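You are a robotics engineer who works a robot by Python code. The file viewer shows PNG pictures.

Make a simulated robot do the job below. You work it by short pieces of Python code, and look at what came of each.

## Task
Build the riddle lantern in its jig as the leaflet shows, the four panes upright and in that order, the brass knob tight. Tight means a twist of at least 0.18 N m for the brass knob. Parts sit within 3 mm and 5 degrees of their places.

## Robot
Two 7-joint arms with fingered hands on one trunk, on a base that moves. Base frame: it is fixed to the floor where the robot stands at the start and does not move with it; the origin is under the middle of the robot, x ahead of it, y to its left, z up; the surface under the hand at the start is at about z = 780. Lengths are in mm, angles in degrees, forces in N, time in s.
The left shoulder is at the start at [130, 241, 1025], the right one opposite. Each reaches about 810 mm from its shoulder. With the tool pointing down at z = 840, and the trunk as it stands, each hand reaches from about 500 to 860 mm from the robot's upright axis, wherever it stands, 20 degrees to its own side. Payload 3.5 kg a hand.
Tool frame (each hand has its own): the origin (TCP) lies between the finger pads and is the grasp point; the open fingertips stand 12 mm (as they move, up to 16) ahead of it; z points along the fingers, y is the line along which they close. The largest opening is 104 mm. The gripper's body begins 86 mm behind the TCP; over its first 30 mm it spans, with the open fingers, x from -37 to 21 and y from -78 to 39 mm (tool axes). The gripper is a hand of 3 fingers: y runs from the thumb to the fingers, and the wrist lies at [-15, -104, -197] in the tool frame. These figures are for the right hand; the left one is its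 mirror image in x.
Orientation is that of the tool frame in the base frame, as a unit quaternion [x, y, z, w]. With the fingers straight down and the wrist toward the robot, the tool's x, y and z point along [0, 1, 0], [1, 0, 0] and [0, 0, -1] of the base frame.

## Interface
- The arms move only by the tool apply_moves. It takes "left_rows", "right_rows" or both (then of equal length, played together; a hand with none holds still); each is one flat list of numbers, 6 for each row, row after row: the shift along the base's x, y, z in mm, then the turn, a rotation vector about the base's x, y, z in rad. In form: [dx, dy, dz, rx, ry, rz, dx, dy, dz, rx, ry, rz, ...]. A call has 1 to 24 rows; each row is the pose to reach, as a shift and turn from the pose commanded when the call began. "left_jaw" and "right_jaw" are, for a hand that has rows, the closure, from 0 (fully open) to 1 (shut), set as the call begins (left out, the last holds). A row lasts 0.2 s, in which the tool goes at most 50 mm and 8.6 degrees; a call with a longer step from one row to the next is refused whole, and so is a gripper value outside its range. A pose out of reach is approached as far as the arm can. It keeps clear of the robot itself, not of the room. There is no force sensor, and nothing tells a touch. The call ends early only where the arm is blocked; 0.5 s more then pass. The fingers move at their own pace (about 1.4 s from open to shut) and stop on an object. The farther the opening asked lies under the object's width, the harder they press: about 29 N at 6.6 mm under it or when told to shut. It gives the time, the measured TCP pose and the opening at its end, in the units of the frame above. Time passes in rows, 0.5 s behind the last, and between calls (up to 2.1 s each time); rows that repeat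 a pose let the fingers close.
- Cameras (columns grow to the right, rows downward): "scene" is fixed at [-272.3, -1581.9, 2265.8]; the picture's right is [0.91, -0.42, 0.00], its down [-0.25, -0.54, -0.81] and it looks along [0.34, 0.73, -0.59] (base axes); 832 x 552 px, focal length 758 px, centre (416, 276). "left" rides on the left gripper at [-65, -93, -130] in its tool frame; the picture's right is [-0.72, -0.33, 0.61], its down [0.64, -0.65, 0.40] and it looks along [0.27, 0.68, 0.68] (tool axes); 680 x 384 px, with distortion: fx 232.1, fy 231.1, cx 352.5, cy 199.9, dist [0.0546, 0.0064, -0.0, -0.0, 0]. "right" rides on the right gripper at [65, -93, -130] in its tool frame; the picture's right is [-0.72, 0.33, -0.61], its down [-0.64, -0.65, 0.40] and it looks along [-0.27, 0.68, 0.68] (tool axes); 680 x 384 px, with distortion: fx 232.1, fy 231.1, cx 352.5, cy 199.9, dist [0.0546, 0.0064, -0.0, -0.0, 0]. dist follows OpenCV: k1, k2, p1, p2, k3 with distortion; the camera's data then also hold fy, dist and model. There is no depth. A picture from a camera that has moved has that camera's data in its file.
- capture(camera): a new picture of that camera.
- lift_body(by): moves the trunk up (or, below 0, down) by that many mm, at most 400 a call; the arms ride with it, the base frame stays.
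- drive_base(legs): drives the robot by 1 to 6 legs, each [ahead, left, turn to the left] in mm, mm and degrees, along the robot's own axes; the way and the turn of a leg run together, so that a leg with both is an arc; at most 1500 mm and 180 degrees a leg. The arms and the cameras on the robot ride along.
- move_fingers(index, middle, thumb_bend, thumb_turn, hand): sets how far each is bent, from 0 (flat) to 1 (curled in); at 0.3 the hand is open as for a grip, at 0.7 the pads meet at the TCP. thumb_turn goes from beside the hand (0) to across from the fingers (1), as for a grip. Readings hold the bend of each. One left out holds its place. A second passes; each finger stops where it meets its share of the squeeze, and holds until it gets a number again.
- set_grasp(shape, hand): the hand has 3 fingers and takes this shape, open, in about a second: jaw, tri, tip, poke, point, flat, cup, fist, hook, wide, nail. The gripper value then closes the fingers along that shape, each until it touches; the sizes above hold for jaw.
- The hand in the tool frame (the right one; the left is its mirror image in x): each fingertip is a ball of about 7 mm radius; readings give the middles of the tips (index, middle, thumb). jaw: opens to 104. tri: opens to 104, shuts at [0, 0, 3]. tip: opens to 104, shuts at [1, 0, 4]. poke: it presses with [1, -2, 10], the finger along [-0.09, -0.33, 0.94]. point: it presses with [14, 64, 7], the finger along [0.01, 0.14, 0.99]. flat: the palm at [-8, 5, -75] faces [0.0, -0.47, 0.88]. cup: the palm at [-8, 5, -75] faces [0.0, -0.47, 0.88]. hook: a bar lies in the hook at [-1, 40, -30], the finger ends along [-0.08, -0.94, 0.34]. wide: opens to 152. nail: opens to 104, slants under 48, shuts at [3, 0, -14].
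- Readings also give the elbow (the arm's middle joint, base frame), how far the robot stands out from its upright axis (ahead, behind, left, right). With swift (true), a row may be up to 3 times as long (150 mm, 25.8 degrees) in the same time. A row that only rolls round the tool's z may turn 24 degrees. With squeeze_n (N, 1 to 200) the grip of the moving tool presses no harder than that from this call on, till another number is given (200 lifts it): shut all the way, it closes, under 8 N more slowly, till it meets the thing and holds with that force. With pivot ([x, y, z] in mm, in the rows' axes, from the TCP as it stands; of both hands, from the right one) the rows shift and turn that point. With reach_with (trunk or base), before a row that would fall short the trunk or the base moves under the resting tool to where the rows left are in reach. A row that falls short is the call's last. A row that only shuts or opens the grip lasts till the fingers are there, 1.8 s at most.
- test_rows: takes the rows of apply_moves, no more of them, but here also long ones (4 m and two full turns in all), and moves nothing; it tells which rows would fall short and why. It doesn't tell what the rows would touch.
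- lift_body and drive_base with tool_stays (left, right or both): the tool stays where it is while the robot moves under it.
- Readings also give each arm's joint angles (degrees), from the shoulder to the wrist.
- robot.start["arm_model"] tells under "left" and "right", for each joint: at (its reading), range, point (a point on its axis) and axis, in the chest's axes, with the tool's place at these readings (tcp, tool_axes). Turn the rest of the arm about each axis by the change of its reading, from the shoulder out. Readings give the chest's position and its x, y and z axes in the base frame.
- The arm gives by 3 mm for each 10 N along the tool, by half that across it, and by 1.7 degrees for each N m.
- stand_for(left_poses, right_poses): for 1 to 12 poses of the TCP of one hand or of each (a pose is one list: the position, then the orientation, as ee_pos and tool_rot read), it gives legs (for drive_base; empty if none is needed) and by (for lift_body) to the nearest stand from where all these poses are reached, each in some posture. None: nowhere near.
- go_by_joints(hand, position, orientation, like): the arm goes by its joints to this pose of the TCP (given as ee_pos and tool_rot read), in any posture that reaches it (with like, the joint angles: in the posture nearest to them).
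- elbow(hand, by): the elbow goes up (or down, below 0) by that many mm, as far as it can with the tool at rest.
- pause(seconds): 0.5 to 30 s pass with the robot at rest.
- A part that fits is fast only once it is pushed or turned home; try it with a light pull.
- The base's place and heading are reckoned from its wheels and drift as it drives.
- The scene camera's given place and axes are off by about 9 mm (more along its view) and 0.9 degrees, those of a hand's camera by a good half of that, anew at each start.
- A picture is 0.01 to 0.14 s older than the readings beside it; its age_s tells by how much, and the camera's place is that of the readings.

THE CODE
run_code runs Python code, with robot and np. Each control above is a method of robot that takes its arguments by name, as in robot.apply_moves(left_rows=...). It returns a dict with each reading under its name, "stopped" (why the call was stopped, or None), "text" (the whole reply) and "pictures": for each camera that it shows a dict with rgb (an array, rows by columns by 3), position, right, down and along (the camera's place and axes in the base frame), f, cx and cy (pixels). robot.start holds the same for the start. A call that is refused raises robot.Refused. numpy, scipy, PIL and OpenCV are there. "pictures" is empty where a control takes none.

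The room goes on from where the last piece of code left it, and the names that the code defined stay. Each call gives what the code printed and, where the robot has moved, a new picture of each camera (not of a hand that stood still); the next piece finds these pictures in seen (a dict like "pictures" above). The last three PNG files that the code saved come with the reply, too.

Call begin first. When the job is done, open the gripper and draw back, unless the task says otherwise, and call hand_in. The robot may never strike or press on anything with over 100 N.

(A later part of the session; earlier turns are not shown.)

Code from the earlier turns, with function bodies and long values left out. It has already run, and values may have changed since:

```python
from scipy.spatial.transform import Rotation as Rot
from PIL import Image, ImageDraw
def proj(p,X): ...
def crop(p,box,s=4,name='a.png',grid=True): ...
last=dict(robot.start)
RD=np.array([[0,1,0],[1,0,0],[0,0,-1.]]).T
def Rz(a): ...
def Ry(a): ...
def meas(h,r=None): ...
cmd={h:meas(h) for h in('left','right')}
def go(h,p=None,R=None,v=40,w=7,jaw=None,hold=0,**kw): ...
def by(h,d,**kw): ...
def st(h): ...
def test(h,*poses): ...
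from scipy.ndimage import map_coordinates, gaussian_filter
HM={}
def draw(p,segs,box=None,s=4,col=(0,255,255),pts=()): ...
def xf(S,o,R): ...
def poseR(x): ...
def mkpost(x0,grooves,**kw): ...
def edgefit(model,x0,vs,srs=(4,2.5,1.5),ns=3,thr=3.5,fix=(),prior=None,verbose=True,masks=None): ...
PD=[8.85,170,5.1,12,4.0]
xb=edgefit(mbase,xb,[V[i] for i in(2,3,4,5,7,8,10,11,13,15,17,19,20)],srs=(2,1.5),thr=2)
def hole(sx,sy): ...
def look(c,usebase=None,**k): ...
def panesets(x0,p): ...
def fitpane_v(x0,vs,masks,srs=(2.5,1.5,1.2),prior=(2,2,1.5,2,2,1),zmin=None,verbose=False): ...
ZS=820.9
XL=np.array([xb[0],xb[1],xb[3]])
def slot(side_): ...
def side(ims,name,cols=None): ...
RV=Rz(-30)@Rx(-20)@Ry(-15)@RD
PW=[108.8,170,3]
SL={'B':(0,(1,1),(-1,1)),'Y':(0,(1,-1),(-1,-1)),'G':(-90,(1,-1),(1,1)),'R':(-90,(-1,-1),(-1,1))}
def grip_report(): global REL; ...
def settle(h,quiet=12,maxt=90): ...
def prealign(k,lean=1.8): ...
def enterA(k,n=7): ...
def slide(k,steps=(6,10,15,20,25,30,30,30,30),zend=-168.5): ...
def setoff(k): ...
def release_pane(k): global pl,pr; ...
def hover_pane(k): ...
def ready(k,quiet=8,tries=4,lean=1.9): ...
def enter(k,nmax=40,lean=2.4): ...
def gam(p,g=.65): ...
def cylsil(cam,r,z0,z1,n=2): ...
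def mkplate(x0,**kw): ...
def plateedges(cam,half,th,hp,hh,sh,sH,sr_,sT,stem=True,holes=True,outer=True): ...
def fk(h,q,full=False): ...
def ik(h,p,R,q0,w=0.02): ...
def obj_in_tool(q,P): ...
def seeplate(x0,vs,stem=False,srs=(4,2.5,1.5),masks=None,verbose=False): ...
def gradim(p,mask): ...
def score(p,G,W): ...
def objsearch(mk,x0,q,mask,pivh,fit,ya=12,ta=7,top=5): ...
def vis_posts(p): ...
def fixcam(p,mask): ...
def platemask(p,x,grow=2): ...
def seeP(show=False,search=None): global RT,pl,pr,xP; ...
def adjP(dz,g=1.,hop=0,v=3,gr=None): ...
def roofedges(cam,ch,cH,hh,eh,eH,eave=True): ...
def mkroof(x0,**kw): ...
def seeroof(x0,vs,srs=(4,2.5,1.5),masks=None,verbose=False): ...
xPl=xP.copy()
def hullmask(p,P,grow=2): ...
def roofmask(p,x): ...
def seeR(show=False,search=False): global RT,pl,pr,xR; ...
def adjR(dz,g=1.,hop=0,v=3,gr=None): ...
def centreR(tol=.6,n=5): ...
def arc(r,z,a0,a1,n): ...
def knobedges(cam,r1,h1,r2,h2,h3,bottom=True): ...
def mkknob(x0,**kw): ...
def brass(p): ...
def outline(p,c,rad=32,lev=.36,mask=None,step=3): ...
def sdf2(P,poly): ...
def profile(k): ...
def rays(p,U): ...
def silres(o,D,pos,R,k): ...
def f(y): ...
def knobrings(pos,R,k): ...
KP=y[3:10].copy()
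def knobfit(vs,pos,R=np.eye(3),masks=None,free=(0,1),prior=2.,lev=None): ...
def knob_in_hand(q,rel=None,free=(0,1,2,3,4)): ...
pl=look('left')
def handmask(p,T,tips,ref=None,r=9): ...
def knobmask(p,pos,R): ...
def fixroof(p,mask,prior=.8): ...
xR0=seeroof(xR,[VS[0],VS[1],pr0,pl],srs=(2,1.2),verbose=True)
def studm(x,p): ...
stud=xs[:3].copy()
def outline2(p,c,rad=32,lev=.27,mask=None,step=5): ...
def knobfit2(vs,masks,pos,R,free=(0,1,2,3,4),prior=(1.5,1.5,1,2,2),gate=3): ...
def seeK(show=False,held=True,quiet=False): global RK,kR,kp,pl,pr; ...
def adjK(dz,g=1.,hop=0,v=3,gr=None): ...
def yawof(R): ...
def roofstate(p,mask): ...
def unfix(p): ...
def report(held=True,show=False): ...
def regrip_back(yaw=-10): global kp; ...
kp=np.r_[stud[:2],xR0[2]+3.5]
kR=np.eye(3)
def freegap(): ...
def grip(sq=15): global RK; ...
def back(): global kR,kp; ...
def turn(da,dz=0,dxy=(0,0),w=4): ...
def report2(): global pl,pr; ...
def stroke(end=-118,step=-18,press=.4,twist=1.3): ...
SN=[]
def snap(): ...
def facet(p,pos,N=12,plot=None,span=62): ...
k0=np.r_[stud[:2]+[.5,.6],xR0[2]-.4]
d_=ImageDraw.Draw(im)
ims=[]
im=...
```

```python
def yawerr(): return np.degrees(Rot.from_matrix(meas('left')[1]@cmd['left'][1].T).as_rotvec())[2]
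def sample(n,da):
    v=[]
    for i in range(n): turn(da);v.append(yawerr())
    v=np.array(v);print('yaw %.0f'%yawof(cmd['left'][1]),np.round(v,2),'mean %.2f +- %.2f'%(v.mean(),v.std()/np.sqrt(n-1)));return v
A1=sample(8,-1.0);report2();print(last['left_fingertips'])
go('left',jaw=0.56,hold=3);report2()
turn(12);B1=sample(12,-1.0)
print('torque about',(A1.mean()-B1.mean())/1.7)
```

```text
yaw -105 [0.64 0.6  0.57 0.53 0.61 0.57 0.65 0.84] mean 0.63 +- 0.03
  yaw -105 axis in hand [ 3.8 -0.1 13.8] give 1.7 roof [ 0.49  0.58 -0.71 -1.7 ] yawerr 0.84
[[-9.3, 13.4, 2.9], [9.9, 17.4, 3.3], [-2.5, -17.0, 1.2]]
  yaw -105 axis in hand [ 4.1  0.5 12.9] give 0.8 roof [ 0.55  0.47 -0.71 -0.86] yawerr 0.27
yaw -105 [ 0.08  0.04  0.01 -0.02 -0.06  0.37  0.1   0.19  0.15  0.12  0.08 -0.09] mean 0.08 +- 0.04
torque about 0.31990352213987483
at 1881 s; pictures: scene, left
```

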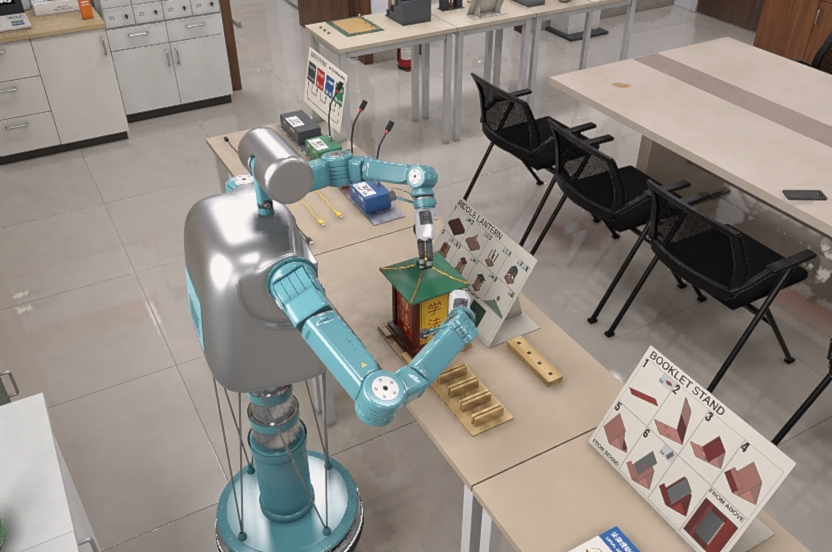

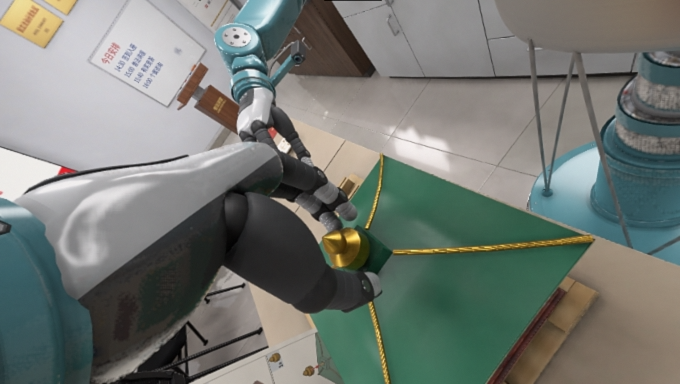

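```python
seeK.give=1.0;regrip_back.gap=0.5;back();regrip_back.gap=0.
turn(6);B2=sample(8,-1.0);turn(2);seeK(held=False,quiet=True)
for i in range(4):
    e=pl['T'][1].T@(np.r_[kp[:2],xR0[2]]-pl['T'][0])-np.array([2.0,-.6,15.6])
    print('place',e)
    if np.abs(e).max()<.8: break
    by('left',pl['T'][1]@e*.65,v=2,hold=1);seeK(held=False,quiet=True)
RK=(pl['T'][1].T@(kp-pl['T'][0]),pl['T'][1].T@kR)
go('left',jaw=1.0,squeeze_n=20,hold=3);report(show=True);print(last['left_fingertips'])
SN=[];Y=[]
for i in range(10):
    turn(-2,dxy=-np.clip(report.rs[:2]*.4,-.6,.6));report2();snap();Y.append(report.ye)
    if len(Y)>=3 and np.mean(Y[-3:])-B2.mean()>.62 or abs(report.rs[3])>2.6: break
print(last['left_fingertips'])
ims=[]
for yw,p in SN[-12:]:
    im=crop(gam(p,.8),(322,222,380,266),7,grid=False,name='t.png');ImageDraw.Draw(im).text((4,4),'%.0f'%yw,fill=(255,0,0));ims.append(im)
side(ims,'a.png',cols=4)
```

```text
yaw -10 gap -0.75 off [1.05 1.05] tilt [ 1.5 -1.1] in hand [ 2.   1.4 18. ] give 1.6 roof [ 0.22 -0.2  -0.14 -0.86] yawerr 0.30 0.38 [93, 73]
free gap [1.27 1.24 1.17]
yaw -12 [ 0.08  0.03 -0.03 -0.09  0.1   0.05  0.15  0.1 ] mean 0.05 +- 0.03
place [0.37 1.8  0.86]
place [0.66 0.83 0.94]
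place [-0.4   0.55  0.87]
place [-0.2  -0.19 -0.19]
yaw -10 gap -0.72 off [0.75 1.06] tilt [ 1.8 -0.6] in hand [ 1.5 -0.9 16.2] give 1.5 roof [ 0.28 -0.25 -0.29 -0.79] yawerr 0.05 0.18 [62, 51]
[[-7.6, 15.8, 3.9], [8.9, 15.3, 2.9], [0.0, -20.8, 2.5]]
  yaw -12 axis in hand [ 0.1 -1.2 15.3] give 1.4 roof [ 0.35 -0.18 -0.26 -0.92] yawerr 0.17
  yaw -14 axis in hand [-0.2 -1.1 15.5] give 1.5 roof [ 0.1  -0.26 -0.25 -1.1 ] yawerr 0.22
  yaw -16 axis in hand [-0.6 -0.8 15.7] give 1.7 roof [-0.38 -0.35 -0.21 -1.45] yawerr 0.34
  yaw -18 axis in hand [-1.1 -1.  15.5] give 1.5 roof [ 0.38 -0.64 -0.32 -1.64] yawerr 0.30
  yaw -20 axis in hand [-0.6 -1.2 15.4] give 1.4 roof [ 0.53 -0.54 -0.3  -1.68] yawerr 0.24
  yaw -22 axis in hand [-0.4 -0.4 16.5] give 2.5 roof [-0.11 -0.36 -0.26 -1.62] yawerr 0.52
  yaw -24 axis in hand [-0.7 -0.9 15.5] give 1.5 roof [ 0.57 -0.14 -0.19 -1.75] yawerr 0.61
  yaw -26 axis in hand [-1.7 -0.5 15.5] give 1.5 roof [ 0.58 -0.27 -0.26 -1.76] yawerr 0.70
  yaw -28 axis in hand [-0.2 -0.6 16.3] give 2.3 roof [ 0.36 -0.6  -0.24 -1.72] yawerr 0.80
[[-8.9, 16.0, 3.9], [10.6, 13.9, 2.7], [-2.2, -20.2, 3.5]]
at 1901 s; pictures: scene, left, b.png, t.png, a.png
```

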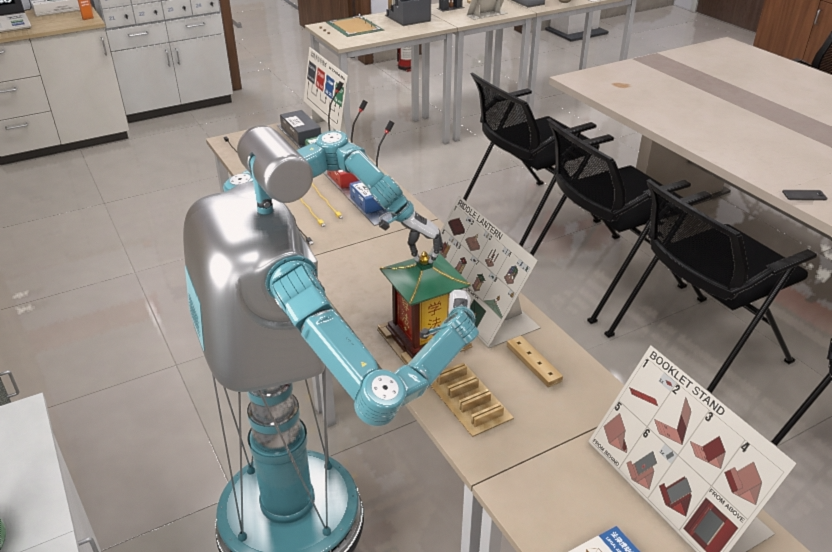

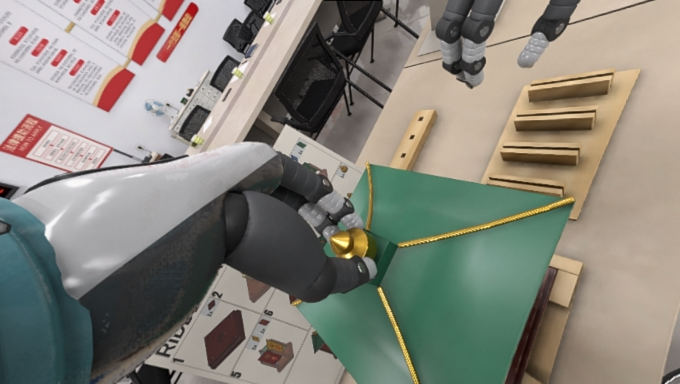

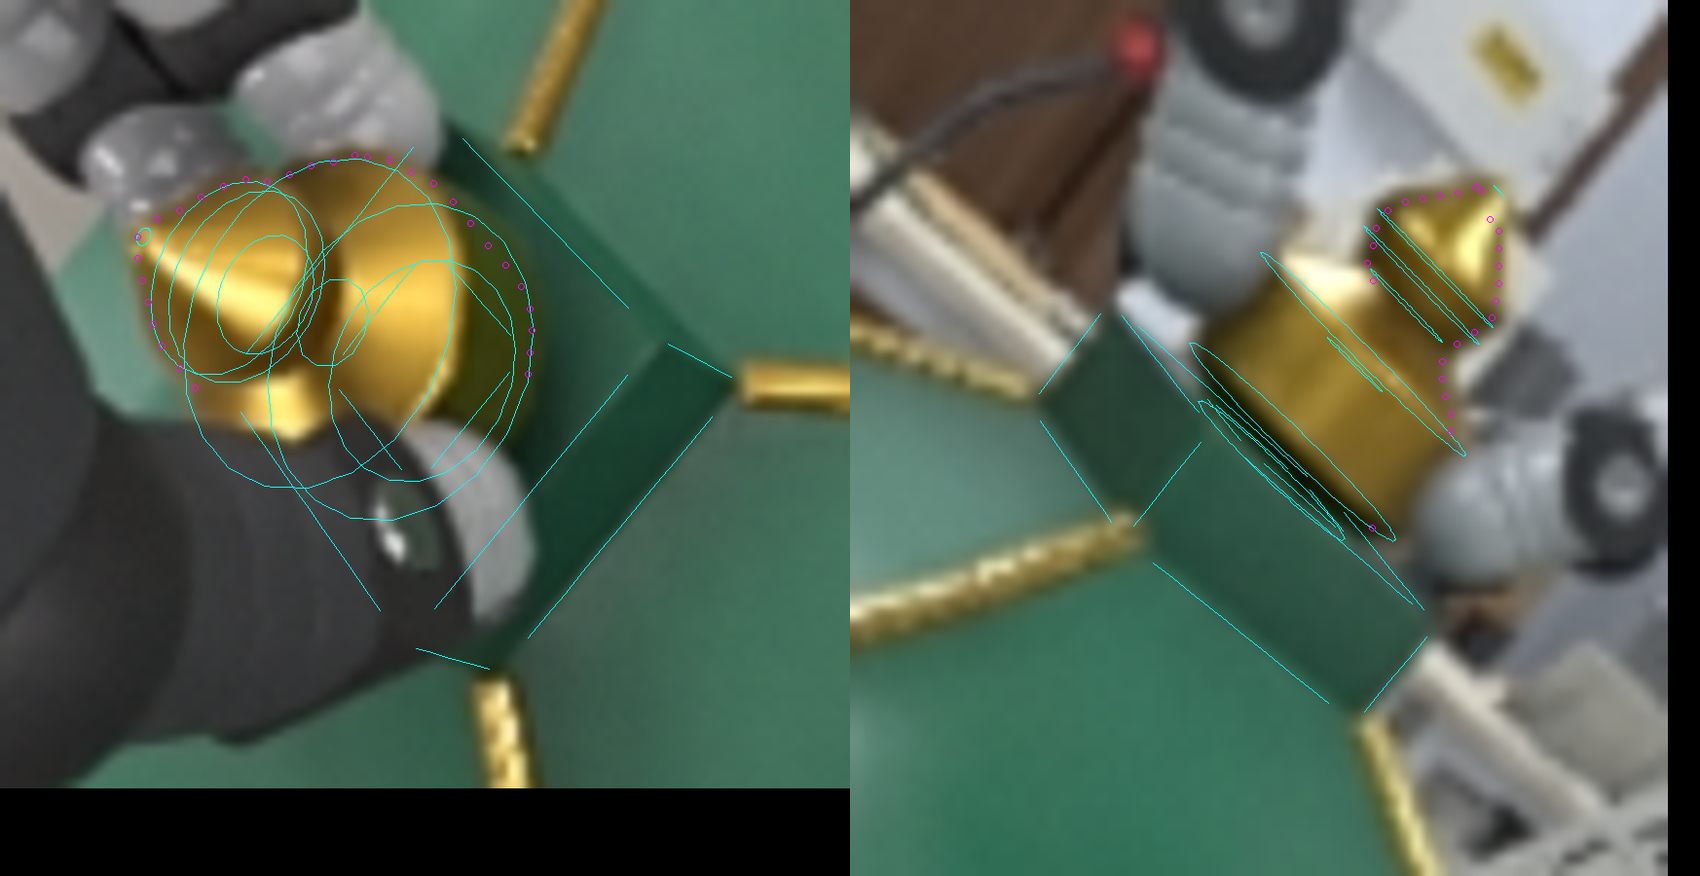

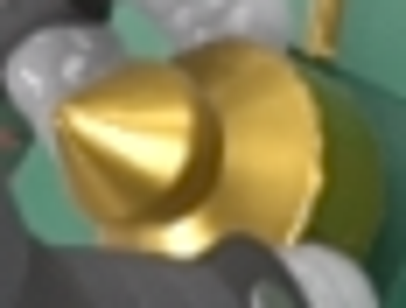

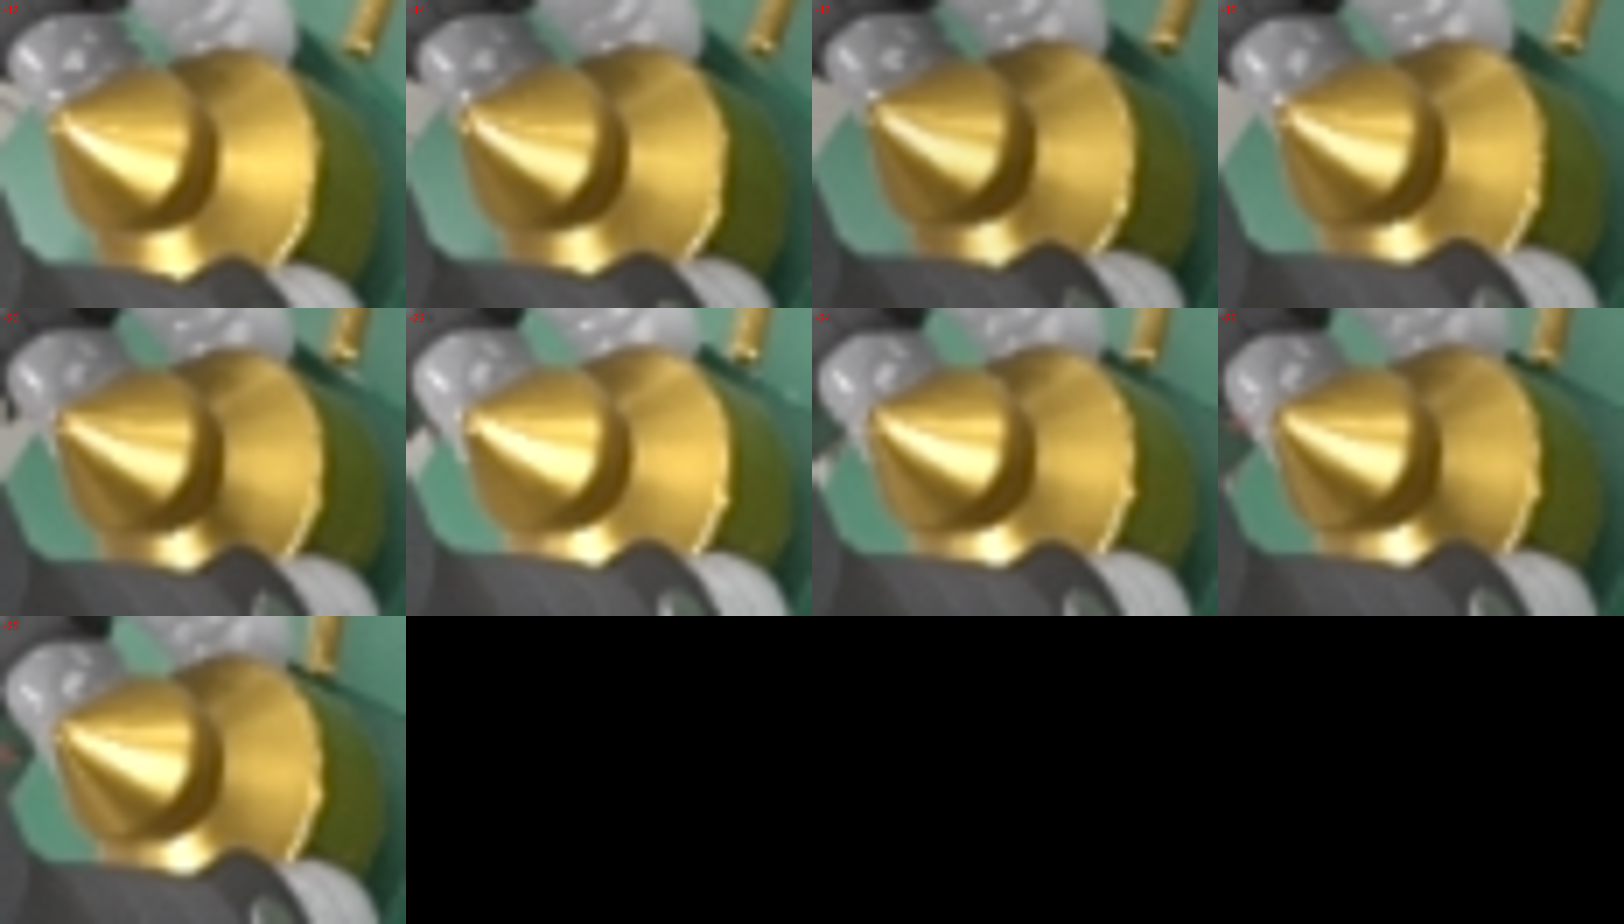

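```python
go('left',jaw=0.5,hold=4);report2();print(last['left_fingertips'])
by('left',(0,0,15),v=6);by('left',(0,0,55),v=18,hold=1);st('left')
FV=[look('left'),look('right')]
rr=test('left',([440,230,1150],RV),([440,230,1040],RV))
if 'every row' in rr['text']:
    go('left',[440,230,1150],RV,v=22);go('left',[440,240,1020],RV,v=20,hold=2);FV.append(look('left'));st('left')
rr=test('right',([420,-230,1000],Rz(25)@Ry(-20)@RD))
if 'every row' in rr['text']:
    go('right',[420,-230,1000],Rz(25)@Ry(-20)@RD,v=15,hold=2);FV.append(look('right'));st('right')
side([Image.fromarray(p['rgb']) for p in FV],'a.png',cols=2)
```

```text
yaw -28 axis in hand [ 0.4 -0.2 16.3] give 2.3 roof [ 0.26 -0.15 -0.23 -0.86] yawerr 0.29
[[-8.8, 32.9, 3.8], [9.3, 32.8, 4.3], [-0.4, -33.8, 3.6]]
left pos [ 474.5   -6.7 1143.6] err [1.92 0.64 1.03] roterr [0.18 0.1  0.29] gap 49.9 j [110.1, 22.2, -86.8, 106.0, 73.8, -74.9, 59.9] t 1905.2
left loc n 44 E [-0.47 -0.76  0.86] [ 0.   -0.04 -0.08] tool [ 473.62   -6.81 1144.19] cmd [ 472.58   -7.34 1142.57]
right loc n 20 E [-0.38 -1.66  0.23] [ 0.02 -0.03 -0.03] tool [ 470.6  -217.38 1021.98] cmd [ 470. -215. 1022.]
every row is in reach
left fingertips at the last pose, as now bent (base frame): [[466.0, 208.0, 1048.0], [475.0, 222.0, 1042.0], [412.0, 243.0, 1030.0]]
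left loc n 50 E [0.51 0.14 0.23] [ 0.06 -0.02 -0.03] tool [ 440.84  240.21 1020.  ] cmd [ 440.  240. 1020.]
left pos [ 440.9  240.3 1020.2] err [0.9 0.3 0.2] roterr [-0.03  0.14  0.  ] gap 49.9 j [79.6, 82.4, -87.7, 122.9, 88.0, -25.4, 16.0] t 1909.8
every row is in reach
right fingertips at the last pose, as now bent (base frame): [[441.0, -213.0, 1005.0], [448.0, -228.0, 1005.0], [397.0, -239.0, 988.0]]
right loc n 29 E [-0.53 -1.94 -0.2 ] [ 0.02 -0.01  0.04] tool [ 420.24 -231.04 1001.26] cmd [ 420. -230. 1000.]
right pos [ 420.3 -229.3 1001. ] err [0.3 0.7 1. ] roterr [-0.27  0.35  0.08] gap 36.3 j [16.7, 74.2, -27.8, 140.5, 31.3, -45.6, 45.1] t 1911.6
at 1912 s; pictures: scene, right, left, a.png
```

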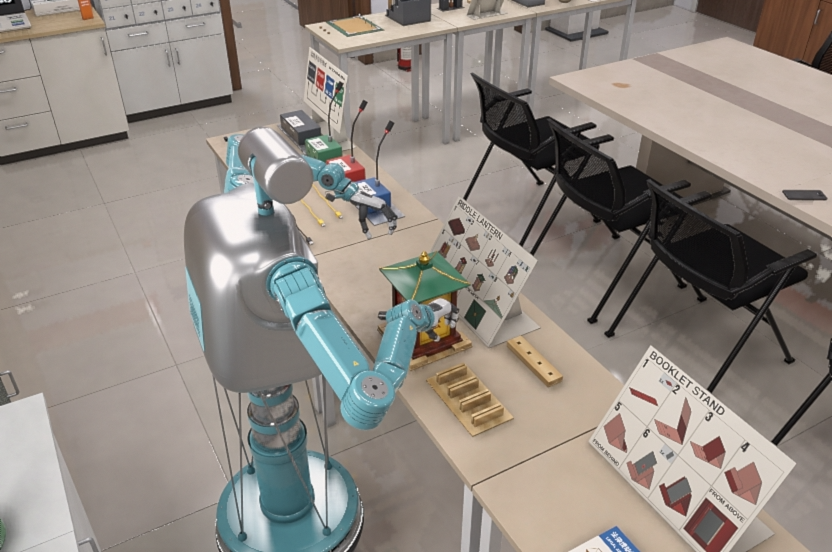

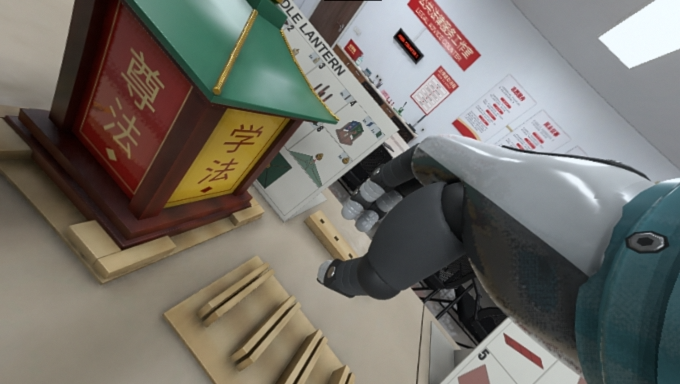

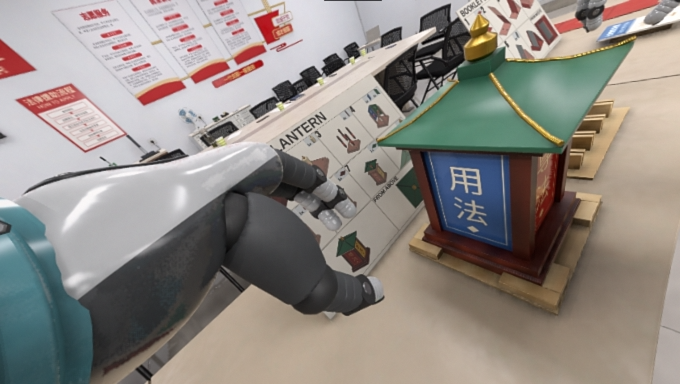

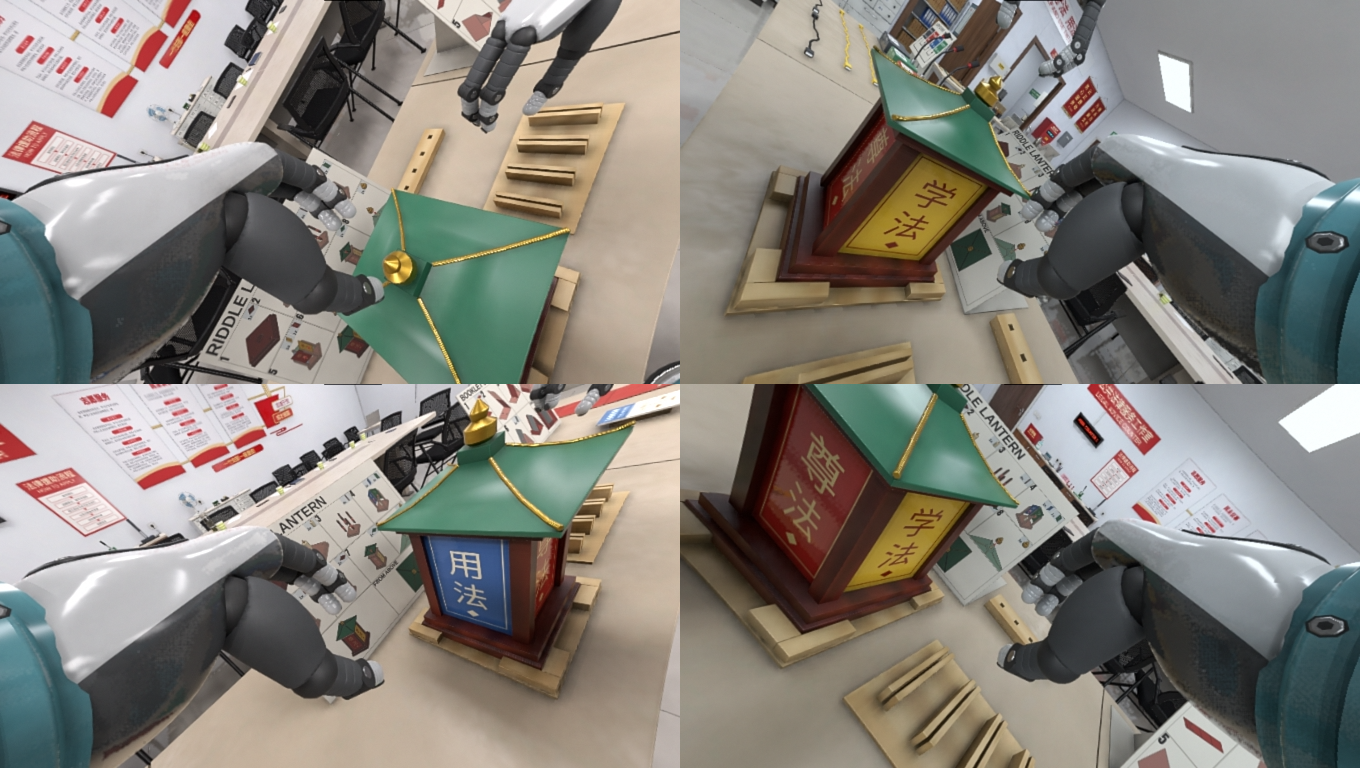

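```python
xf_=seeroof(xR0,FV,srs=(3,2,1.2));print('roof',xf_[:6],'off axis',xf_[:2]-XL[:2],'yaw',xf_[3]-XL[2])
ms=[HM[p['cam']]|roofmask(p,xf_)|platemask(p,xPl) for p in FV[1:]]
for c in ((-1,-1),(-1,1),(1,-1),(1,1)):
    x0=np.r_[hole(*c)[:2],ZS,xb[3],0,0,PD];use={(-1,-1):[0,2],(-1,1):[0,1,2],(1,-1):[0,2],(1,1):[1]}[c]
    x=edgefit(mkpost(x0,[]),x0,[FV[1:][i] for i in use],fix=(2,6,7,8,9,10),srs=(2,1.2),thr=2,masks=[ms[i] for i in use],prior=[.7,.7,2,3,1,1,1,1,1,1,1],verbose=False);print(c,'foot',x[:2]-x0[:2],'yaw %.1f'%(x[3]-x0[3]),'tilt',x[4:6])
ims=[]
for k_,use in (('B',[1]),('Y',[0,2]),('R',[0,2])):
    x=fitpane_v(np.r_[slot(k_)-[0,0,1.2],XL[2]+SL[k_][0],0,0,PW],[FV[1:][i] for i in use],[ms[i] for i in use],zmin=2000,prior=(1,1,1.5,1,1,1))
    print(k_,'mid off',(x[:3]+poseR(x)@[0,0,-85]-slot(k_)+[0,0,86.2])@Rz(XL[2]+SL[k_][0]),'yaw %.1f'%(x[3]-XL[2]-SL[k_][0]),'tilt',x[4:6],fitpane_v.q)
    p=FV[1:][use[-1]];ims.append(draw(gam(p),xf(panesets(x,p)[2],x[:3],poseR(x)),s=4))
u=proj(FV[1],xR0[:3]+[0,0,10])[0];ims.append(crop(gam(FV[1]),(int(u[0])-35,int(u[1])-35,int(u[0])+35,int(u[1])+35),8,name='t.png'))
side(ims,'a.png',cols=4)
```

```text
roof [ 473.3    -7.36 1058.68    3.7     0.54    0.15] off axis [0.48 0.21] yaw -0.697537894247025
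(-1, -1) foot [-0.39 -0.08] yaw -0.1 tilt [-0.36  0.28]
(-1, 1) foot [0.37 0.58] yaw -0.6 tilt [ 0.16 -0.06]
(1, -1) foot [-0.13 -0.53] yaw 0.2 tilt [ 0.25 -0.17]
(1, 1) foot [0.59 0.41] yaw 3.1 tilt [0.18 0.36]
B mid off [ 0.84  0.04 -0.21] yaw -1.0 tilt [-0.06 -0.04] (38, 38)
Y mid off [-0.88 -0.41  0.57] yaw -0.5 tilt [-0.17  0.19] (63, 63)
R mid off [-0.64  0.13 -0.21] yaw -0.8 tilt [ 0.21 -0.06] (41, 41)
at 1912 s; pictures: t.png, a.png
```

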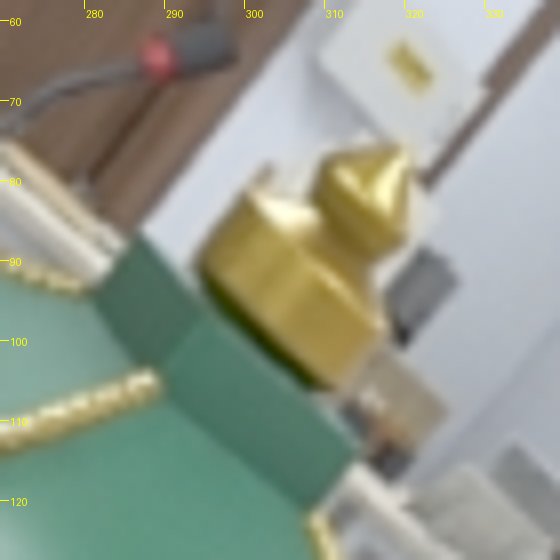

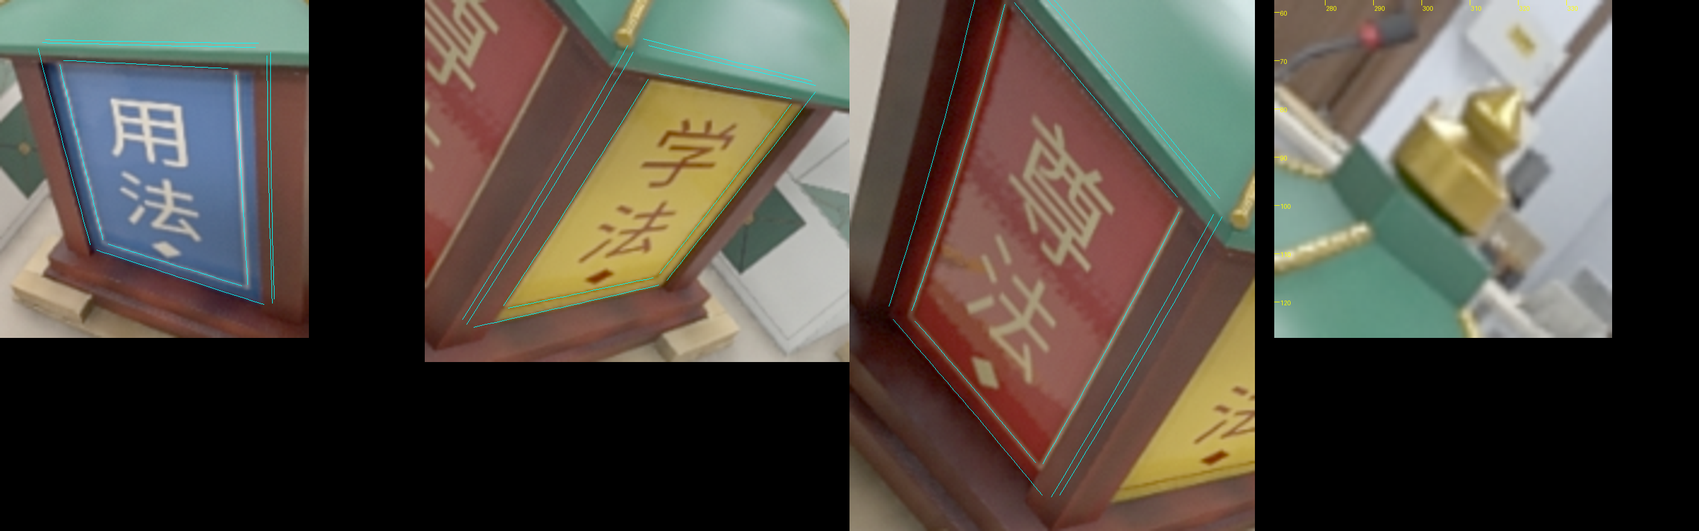

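```python
try:
    print(test('left',([420,340,1100],RV)))
except Exception as e:
    print('test err',e)
try:
    go('left',[420,340,1100],v=20,jaw=0.2)
except Exception as e:
    print('left err',e)
try:
    go('right',[400,-330,1080],v=20,jaw=0.2)
except Exception as e:
    print('right err',e)
r=robot.pause(seconds=1)
print(r['text'])
```

```text
every row is in reach
left fingertips at the last pose, as now bent (base frame): [[446.0, 318.0, 1108.0], [455.0, 332.0, 1102.0], [392.0, 353.0, 1090.0]]
{'stopped': None, 'text': 'every row is in reach\nleft fingertips at the last pose, as now bent (base frame): [[446.0, 318.0, 1108.0], [455.0, 332.0, 1102.0], [392.0, 353.0, 1090.0]]', 'every row is in reach': '', 'left fingertips at the last pose, as now bent (base frame)': [[446.0, 318.0, 1108.0], [455.0, 332.0, 1102.0], [392.0, 353.0, 1090.0]], 'pictures': {}}
clock: 1916.4
left_ee_pos: [418.9, 340.3, 1101.0]
left_tool_rot: [0.834, 0.508, -0.086, 0.197]
left_finger_gap: 85.0
left_shape: tri
left_bend: [0.38, 0.38, 0.37, 0.98]
left_fingertips: [[-9.1, 48.9, 3.9], [8.8, 48.3, 4.6], [-0.8, -50.0, 2.6]]
left_joint angles: [85.2, 96.0, -78.5, 115.5, 122.3, -43.1, -14.2]
left_elbow: [54.8, 543.2, 1249.2]
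right_ee_pos: [401.6, -329.2, 1080.4]
right_tool_rot: [0.529, 0.832, 0.143, 0.092]
right_finger_gap: 82.4
right_shape: jaw
right_bend: [0.39, 0.38, 0.38, 0.99]
right_fingertips: [[5.7, 48.0, 4.1], [-11.4, 47.9, 4.6], [0.5, -50.0, 2.7]]
right_joint angles: [22.9, 118.5, -36.9, 137.0, 32.9, -6.0, 68.1]
right_elbow: [38.4, -512.7, 1370.9]
trunk travel left (down, up): [-338.0, 416.0]
robot x, y, heading: [-2.2, -2.3, 0.1]
stands out: [492.0, 240.0, 603.0, 588.0]
chest position: [35.2, -0.2, 1242.6]
chest axes: [[0.9951, 0.0, -0.0993], [0.0, 1.0, 0.0], [0.0993, 0.0, 0.9951]]
at 1916 s; pictures: scene, right, left
```

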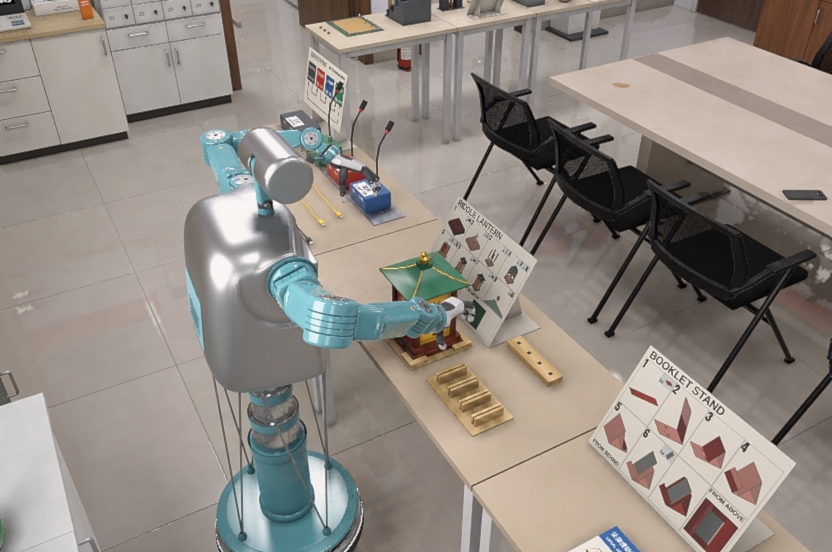

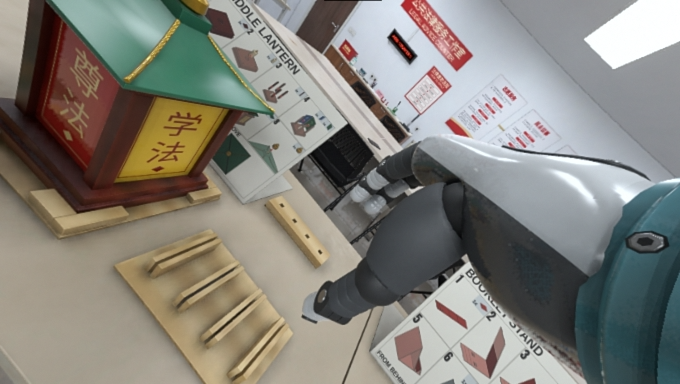

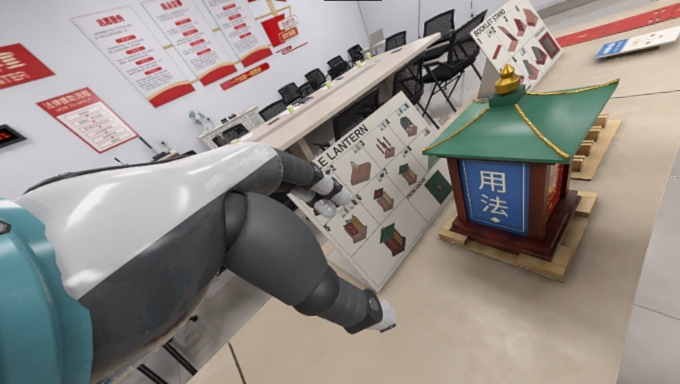

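Request:
hand_in()

```text
Handed in.
```

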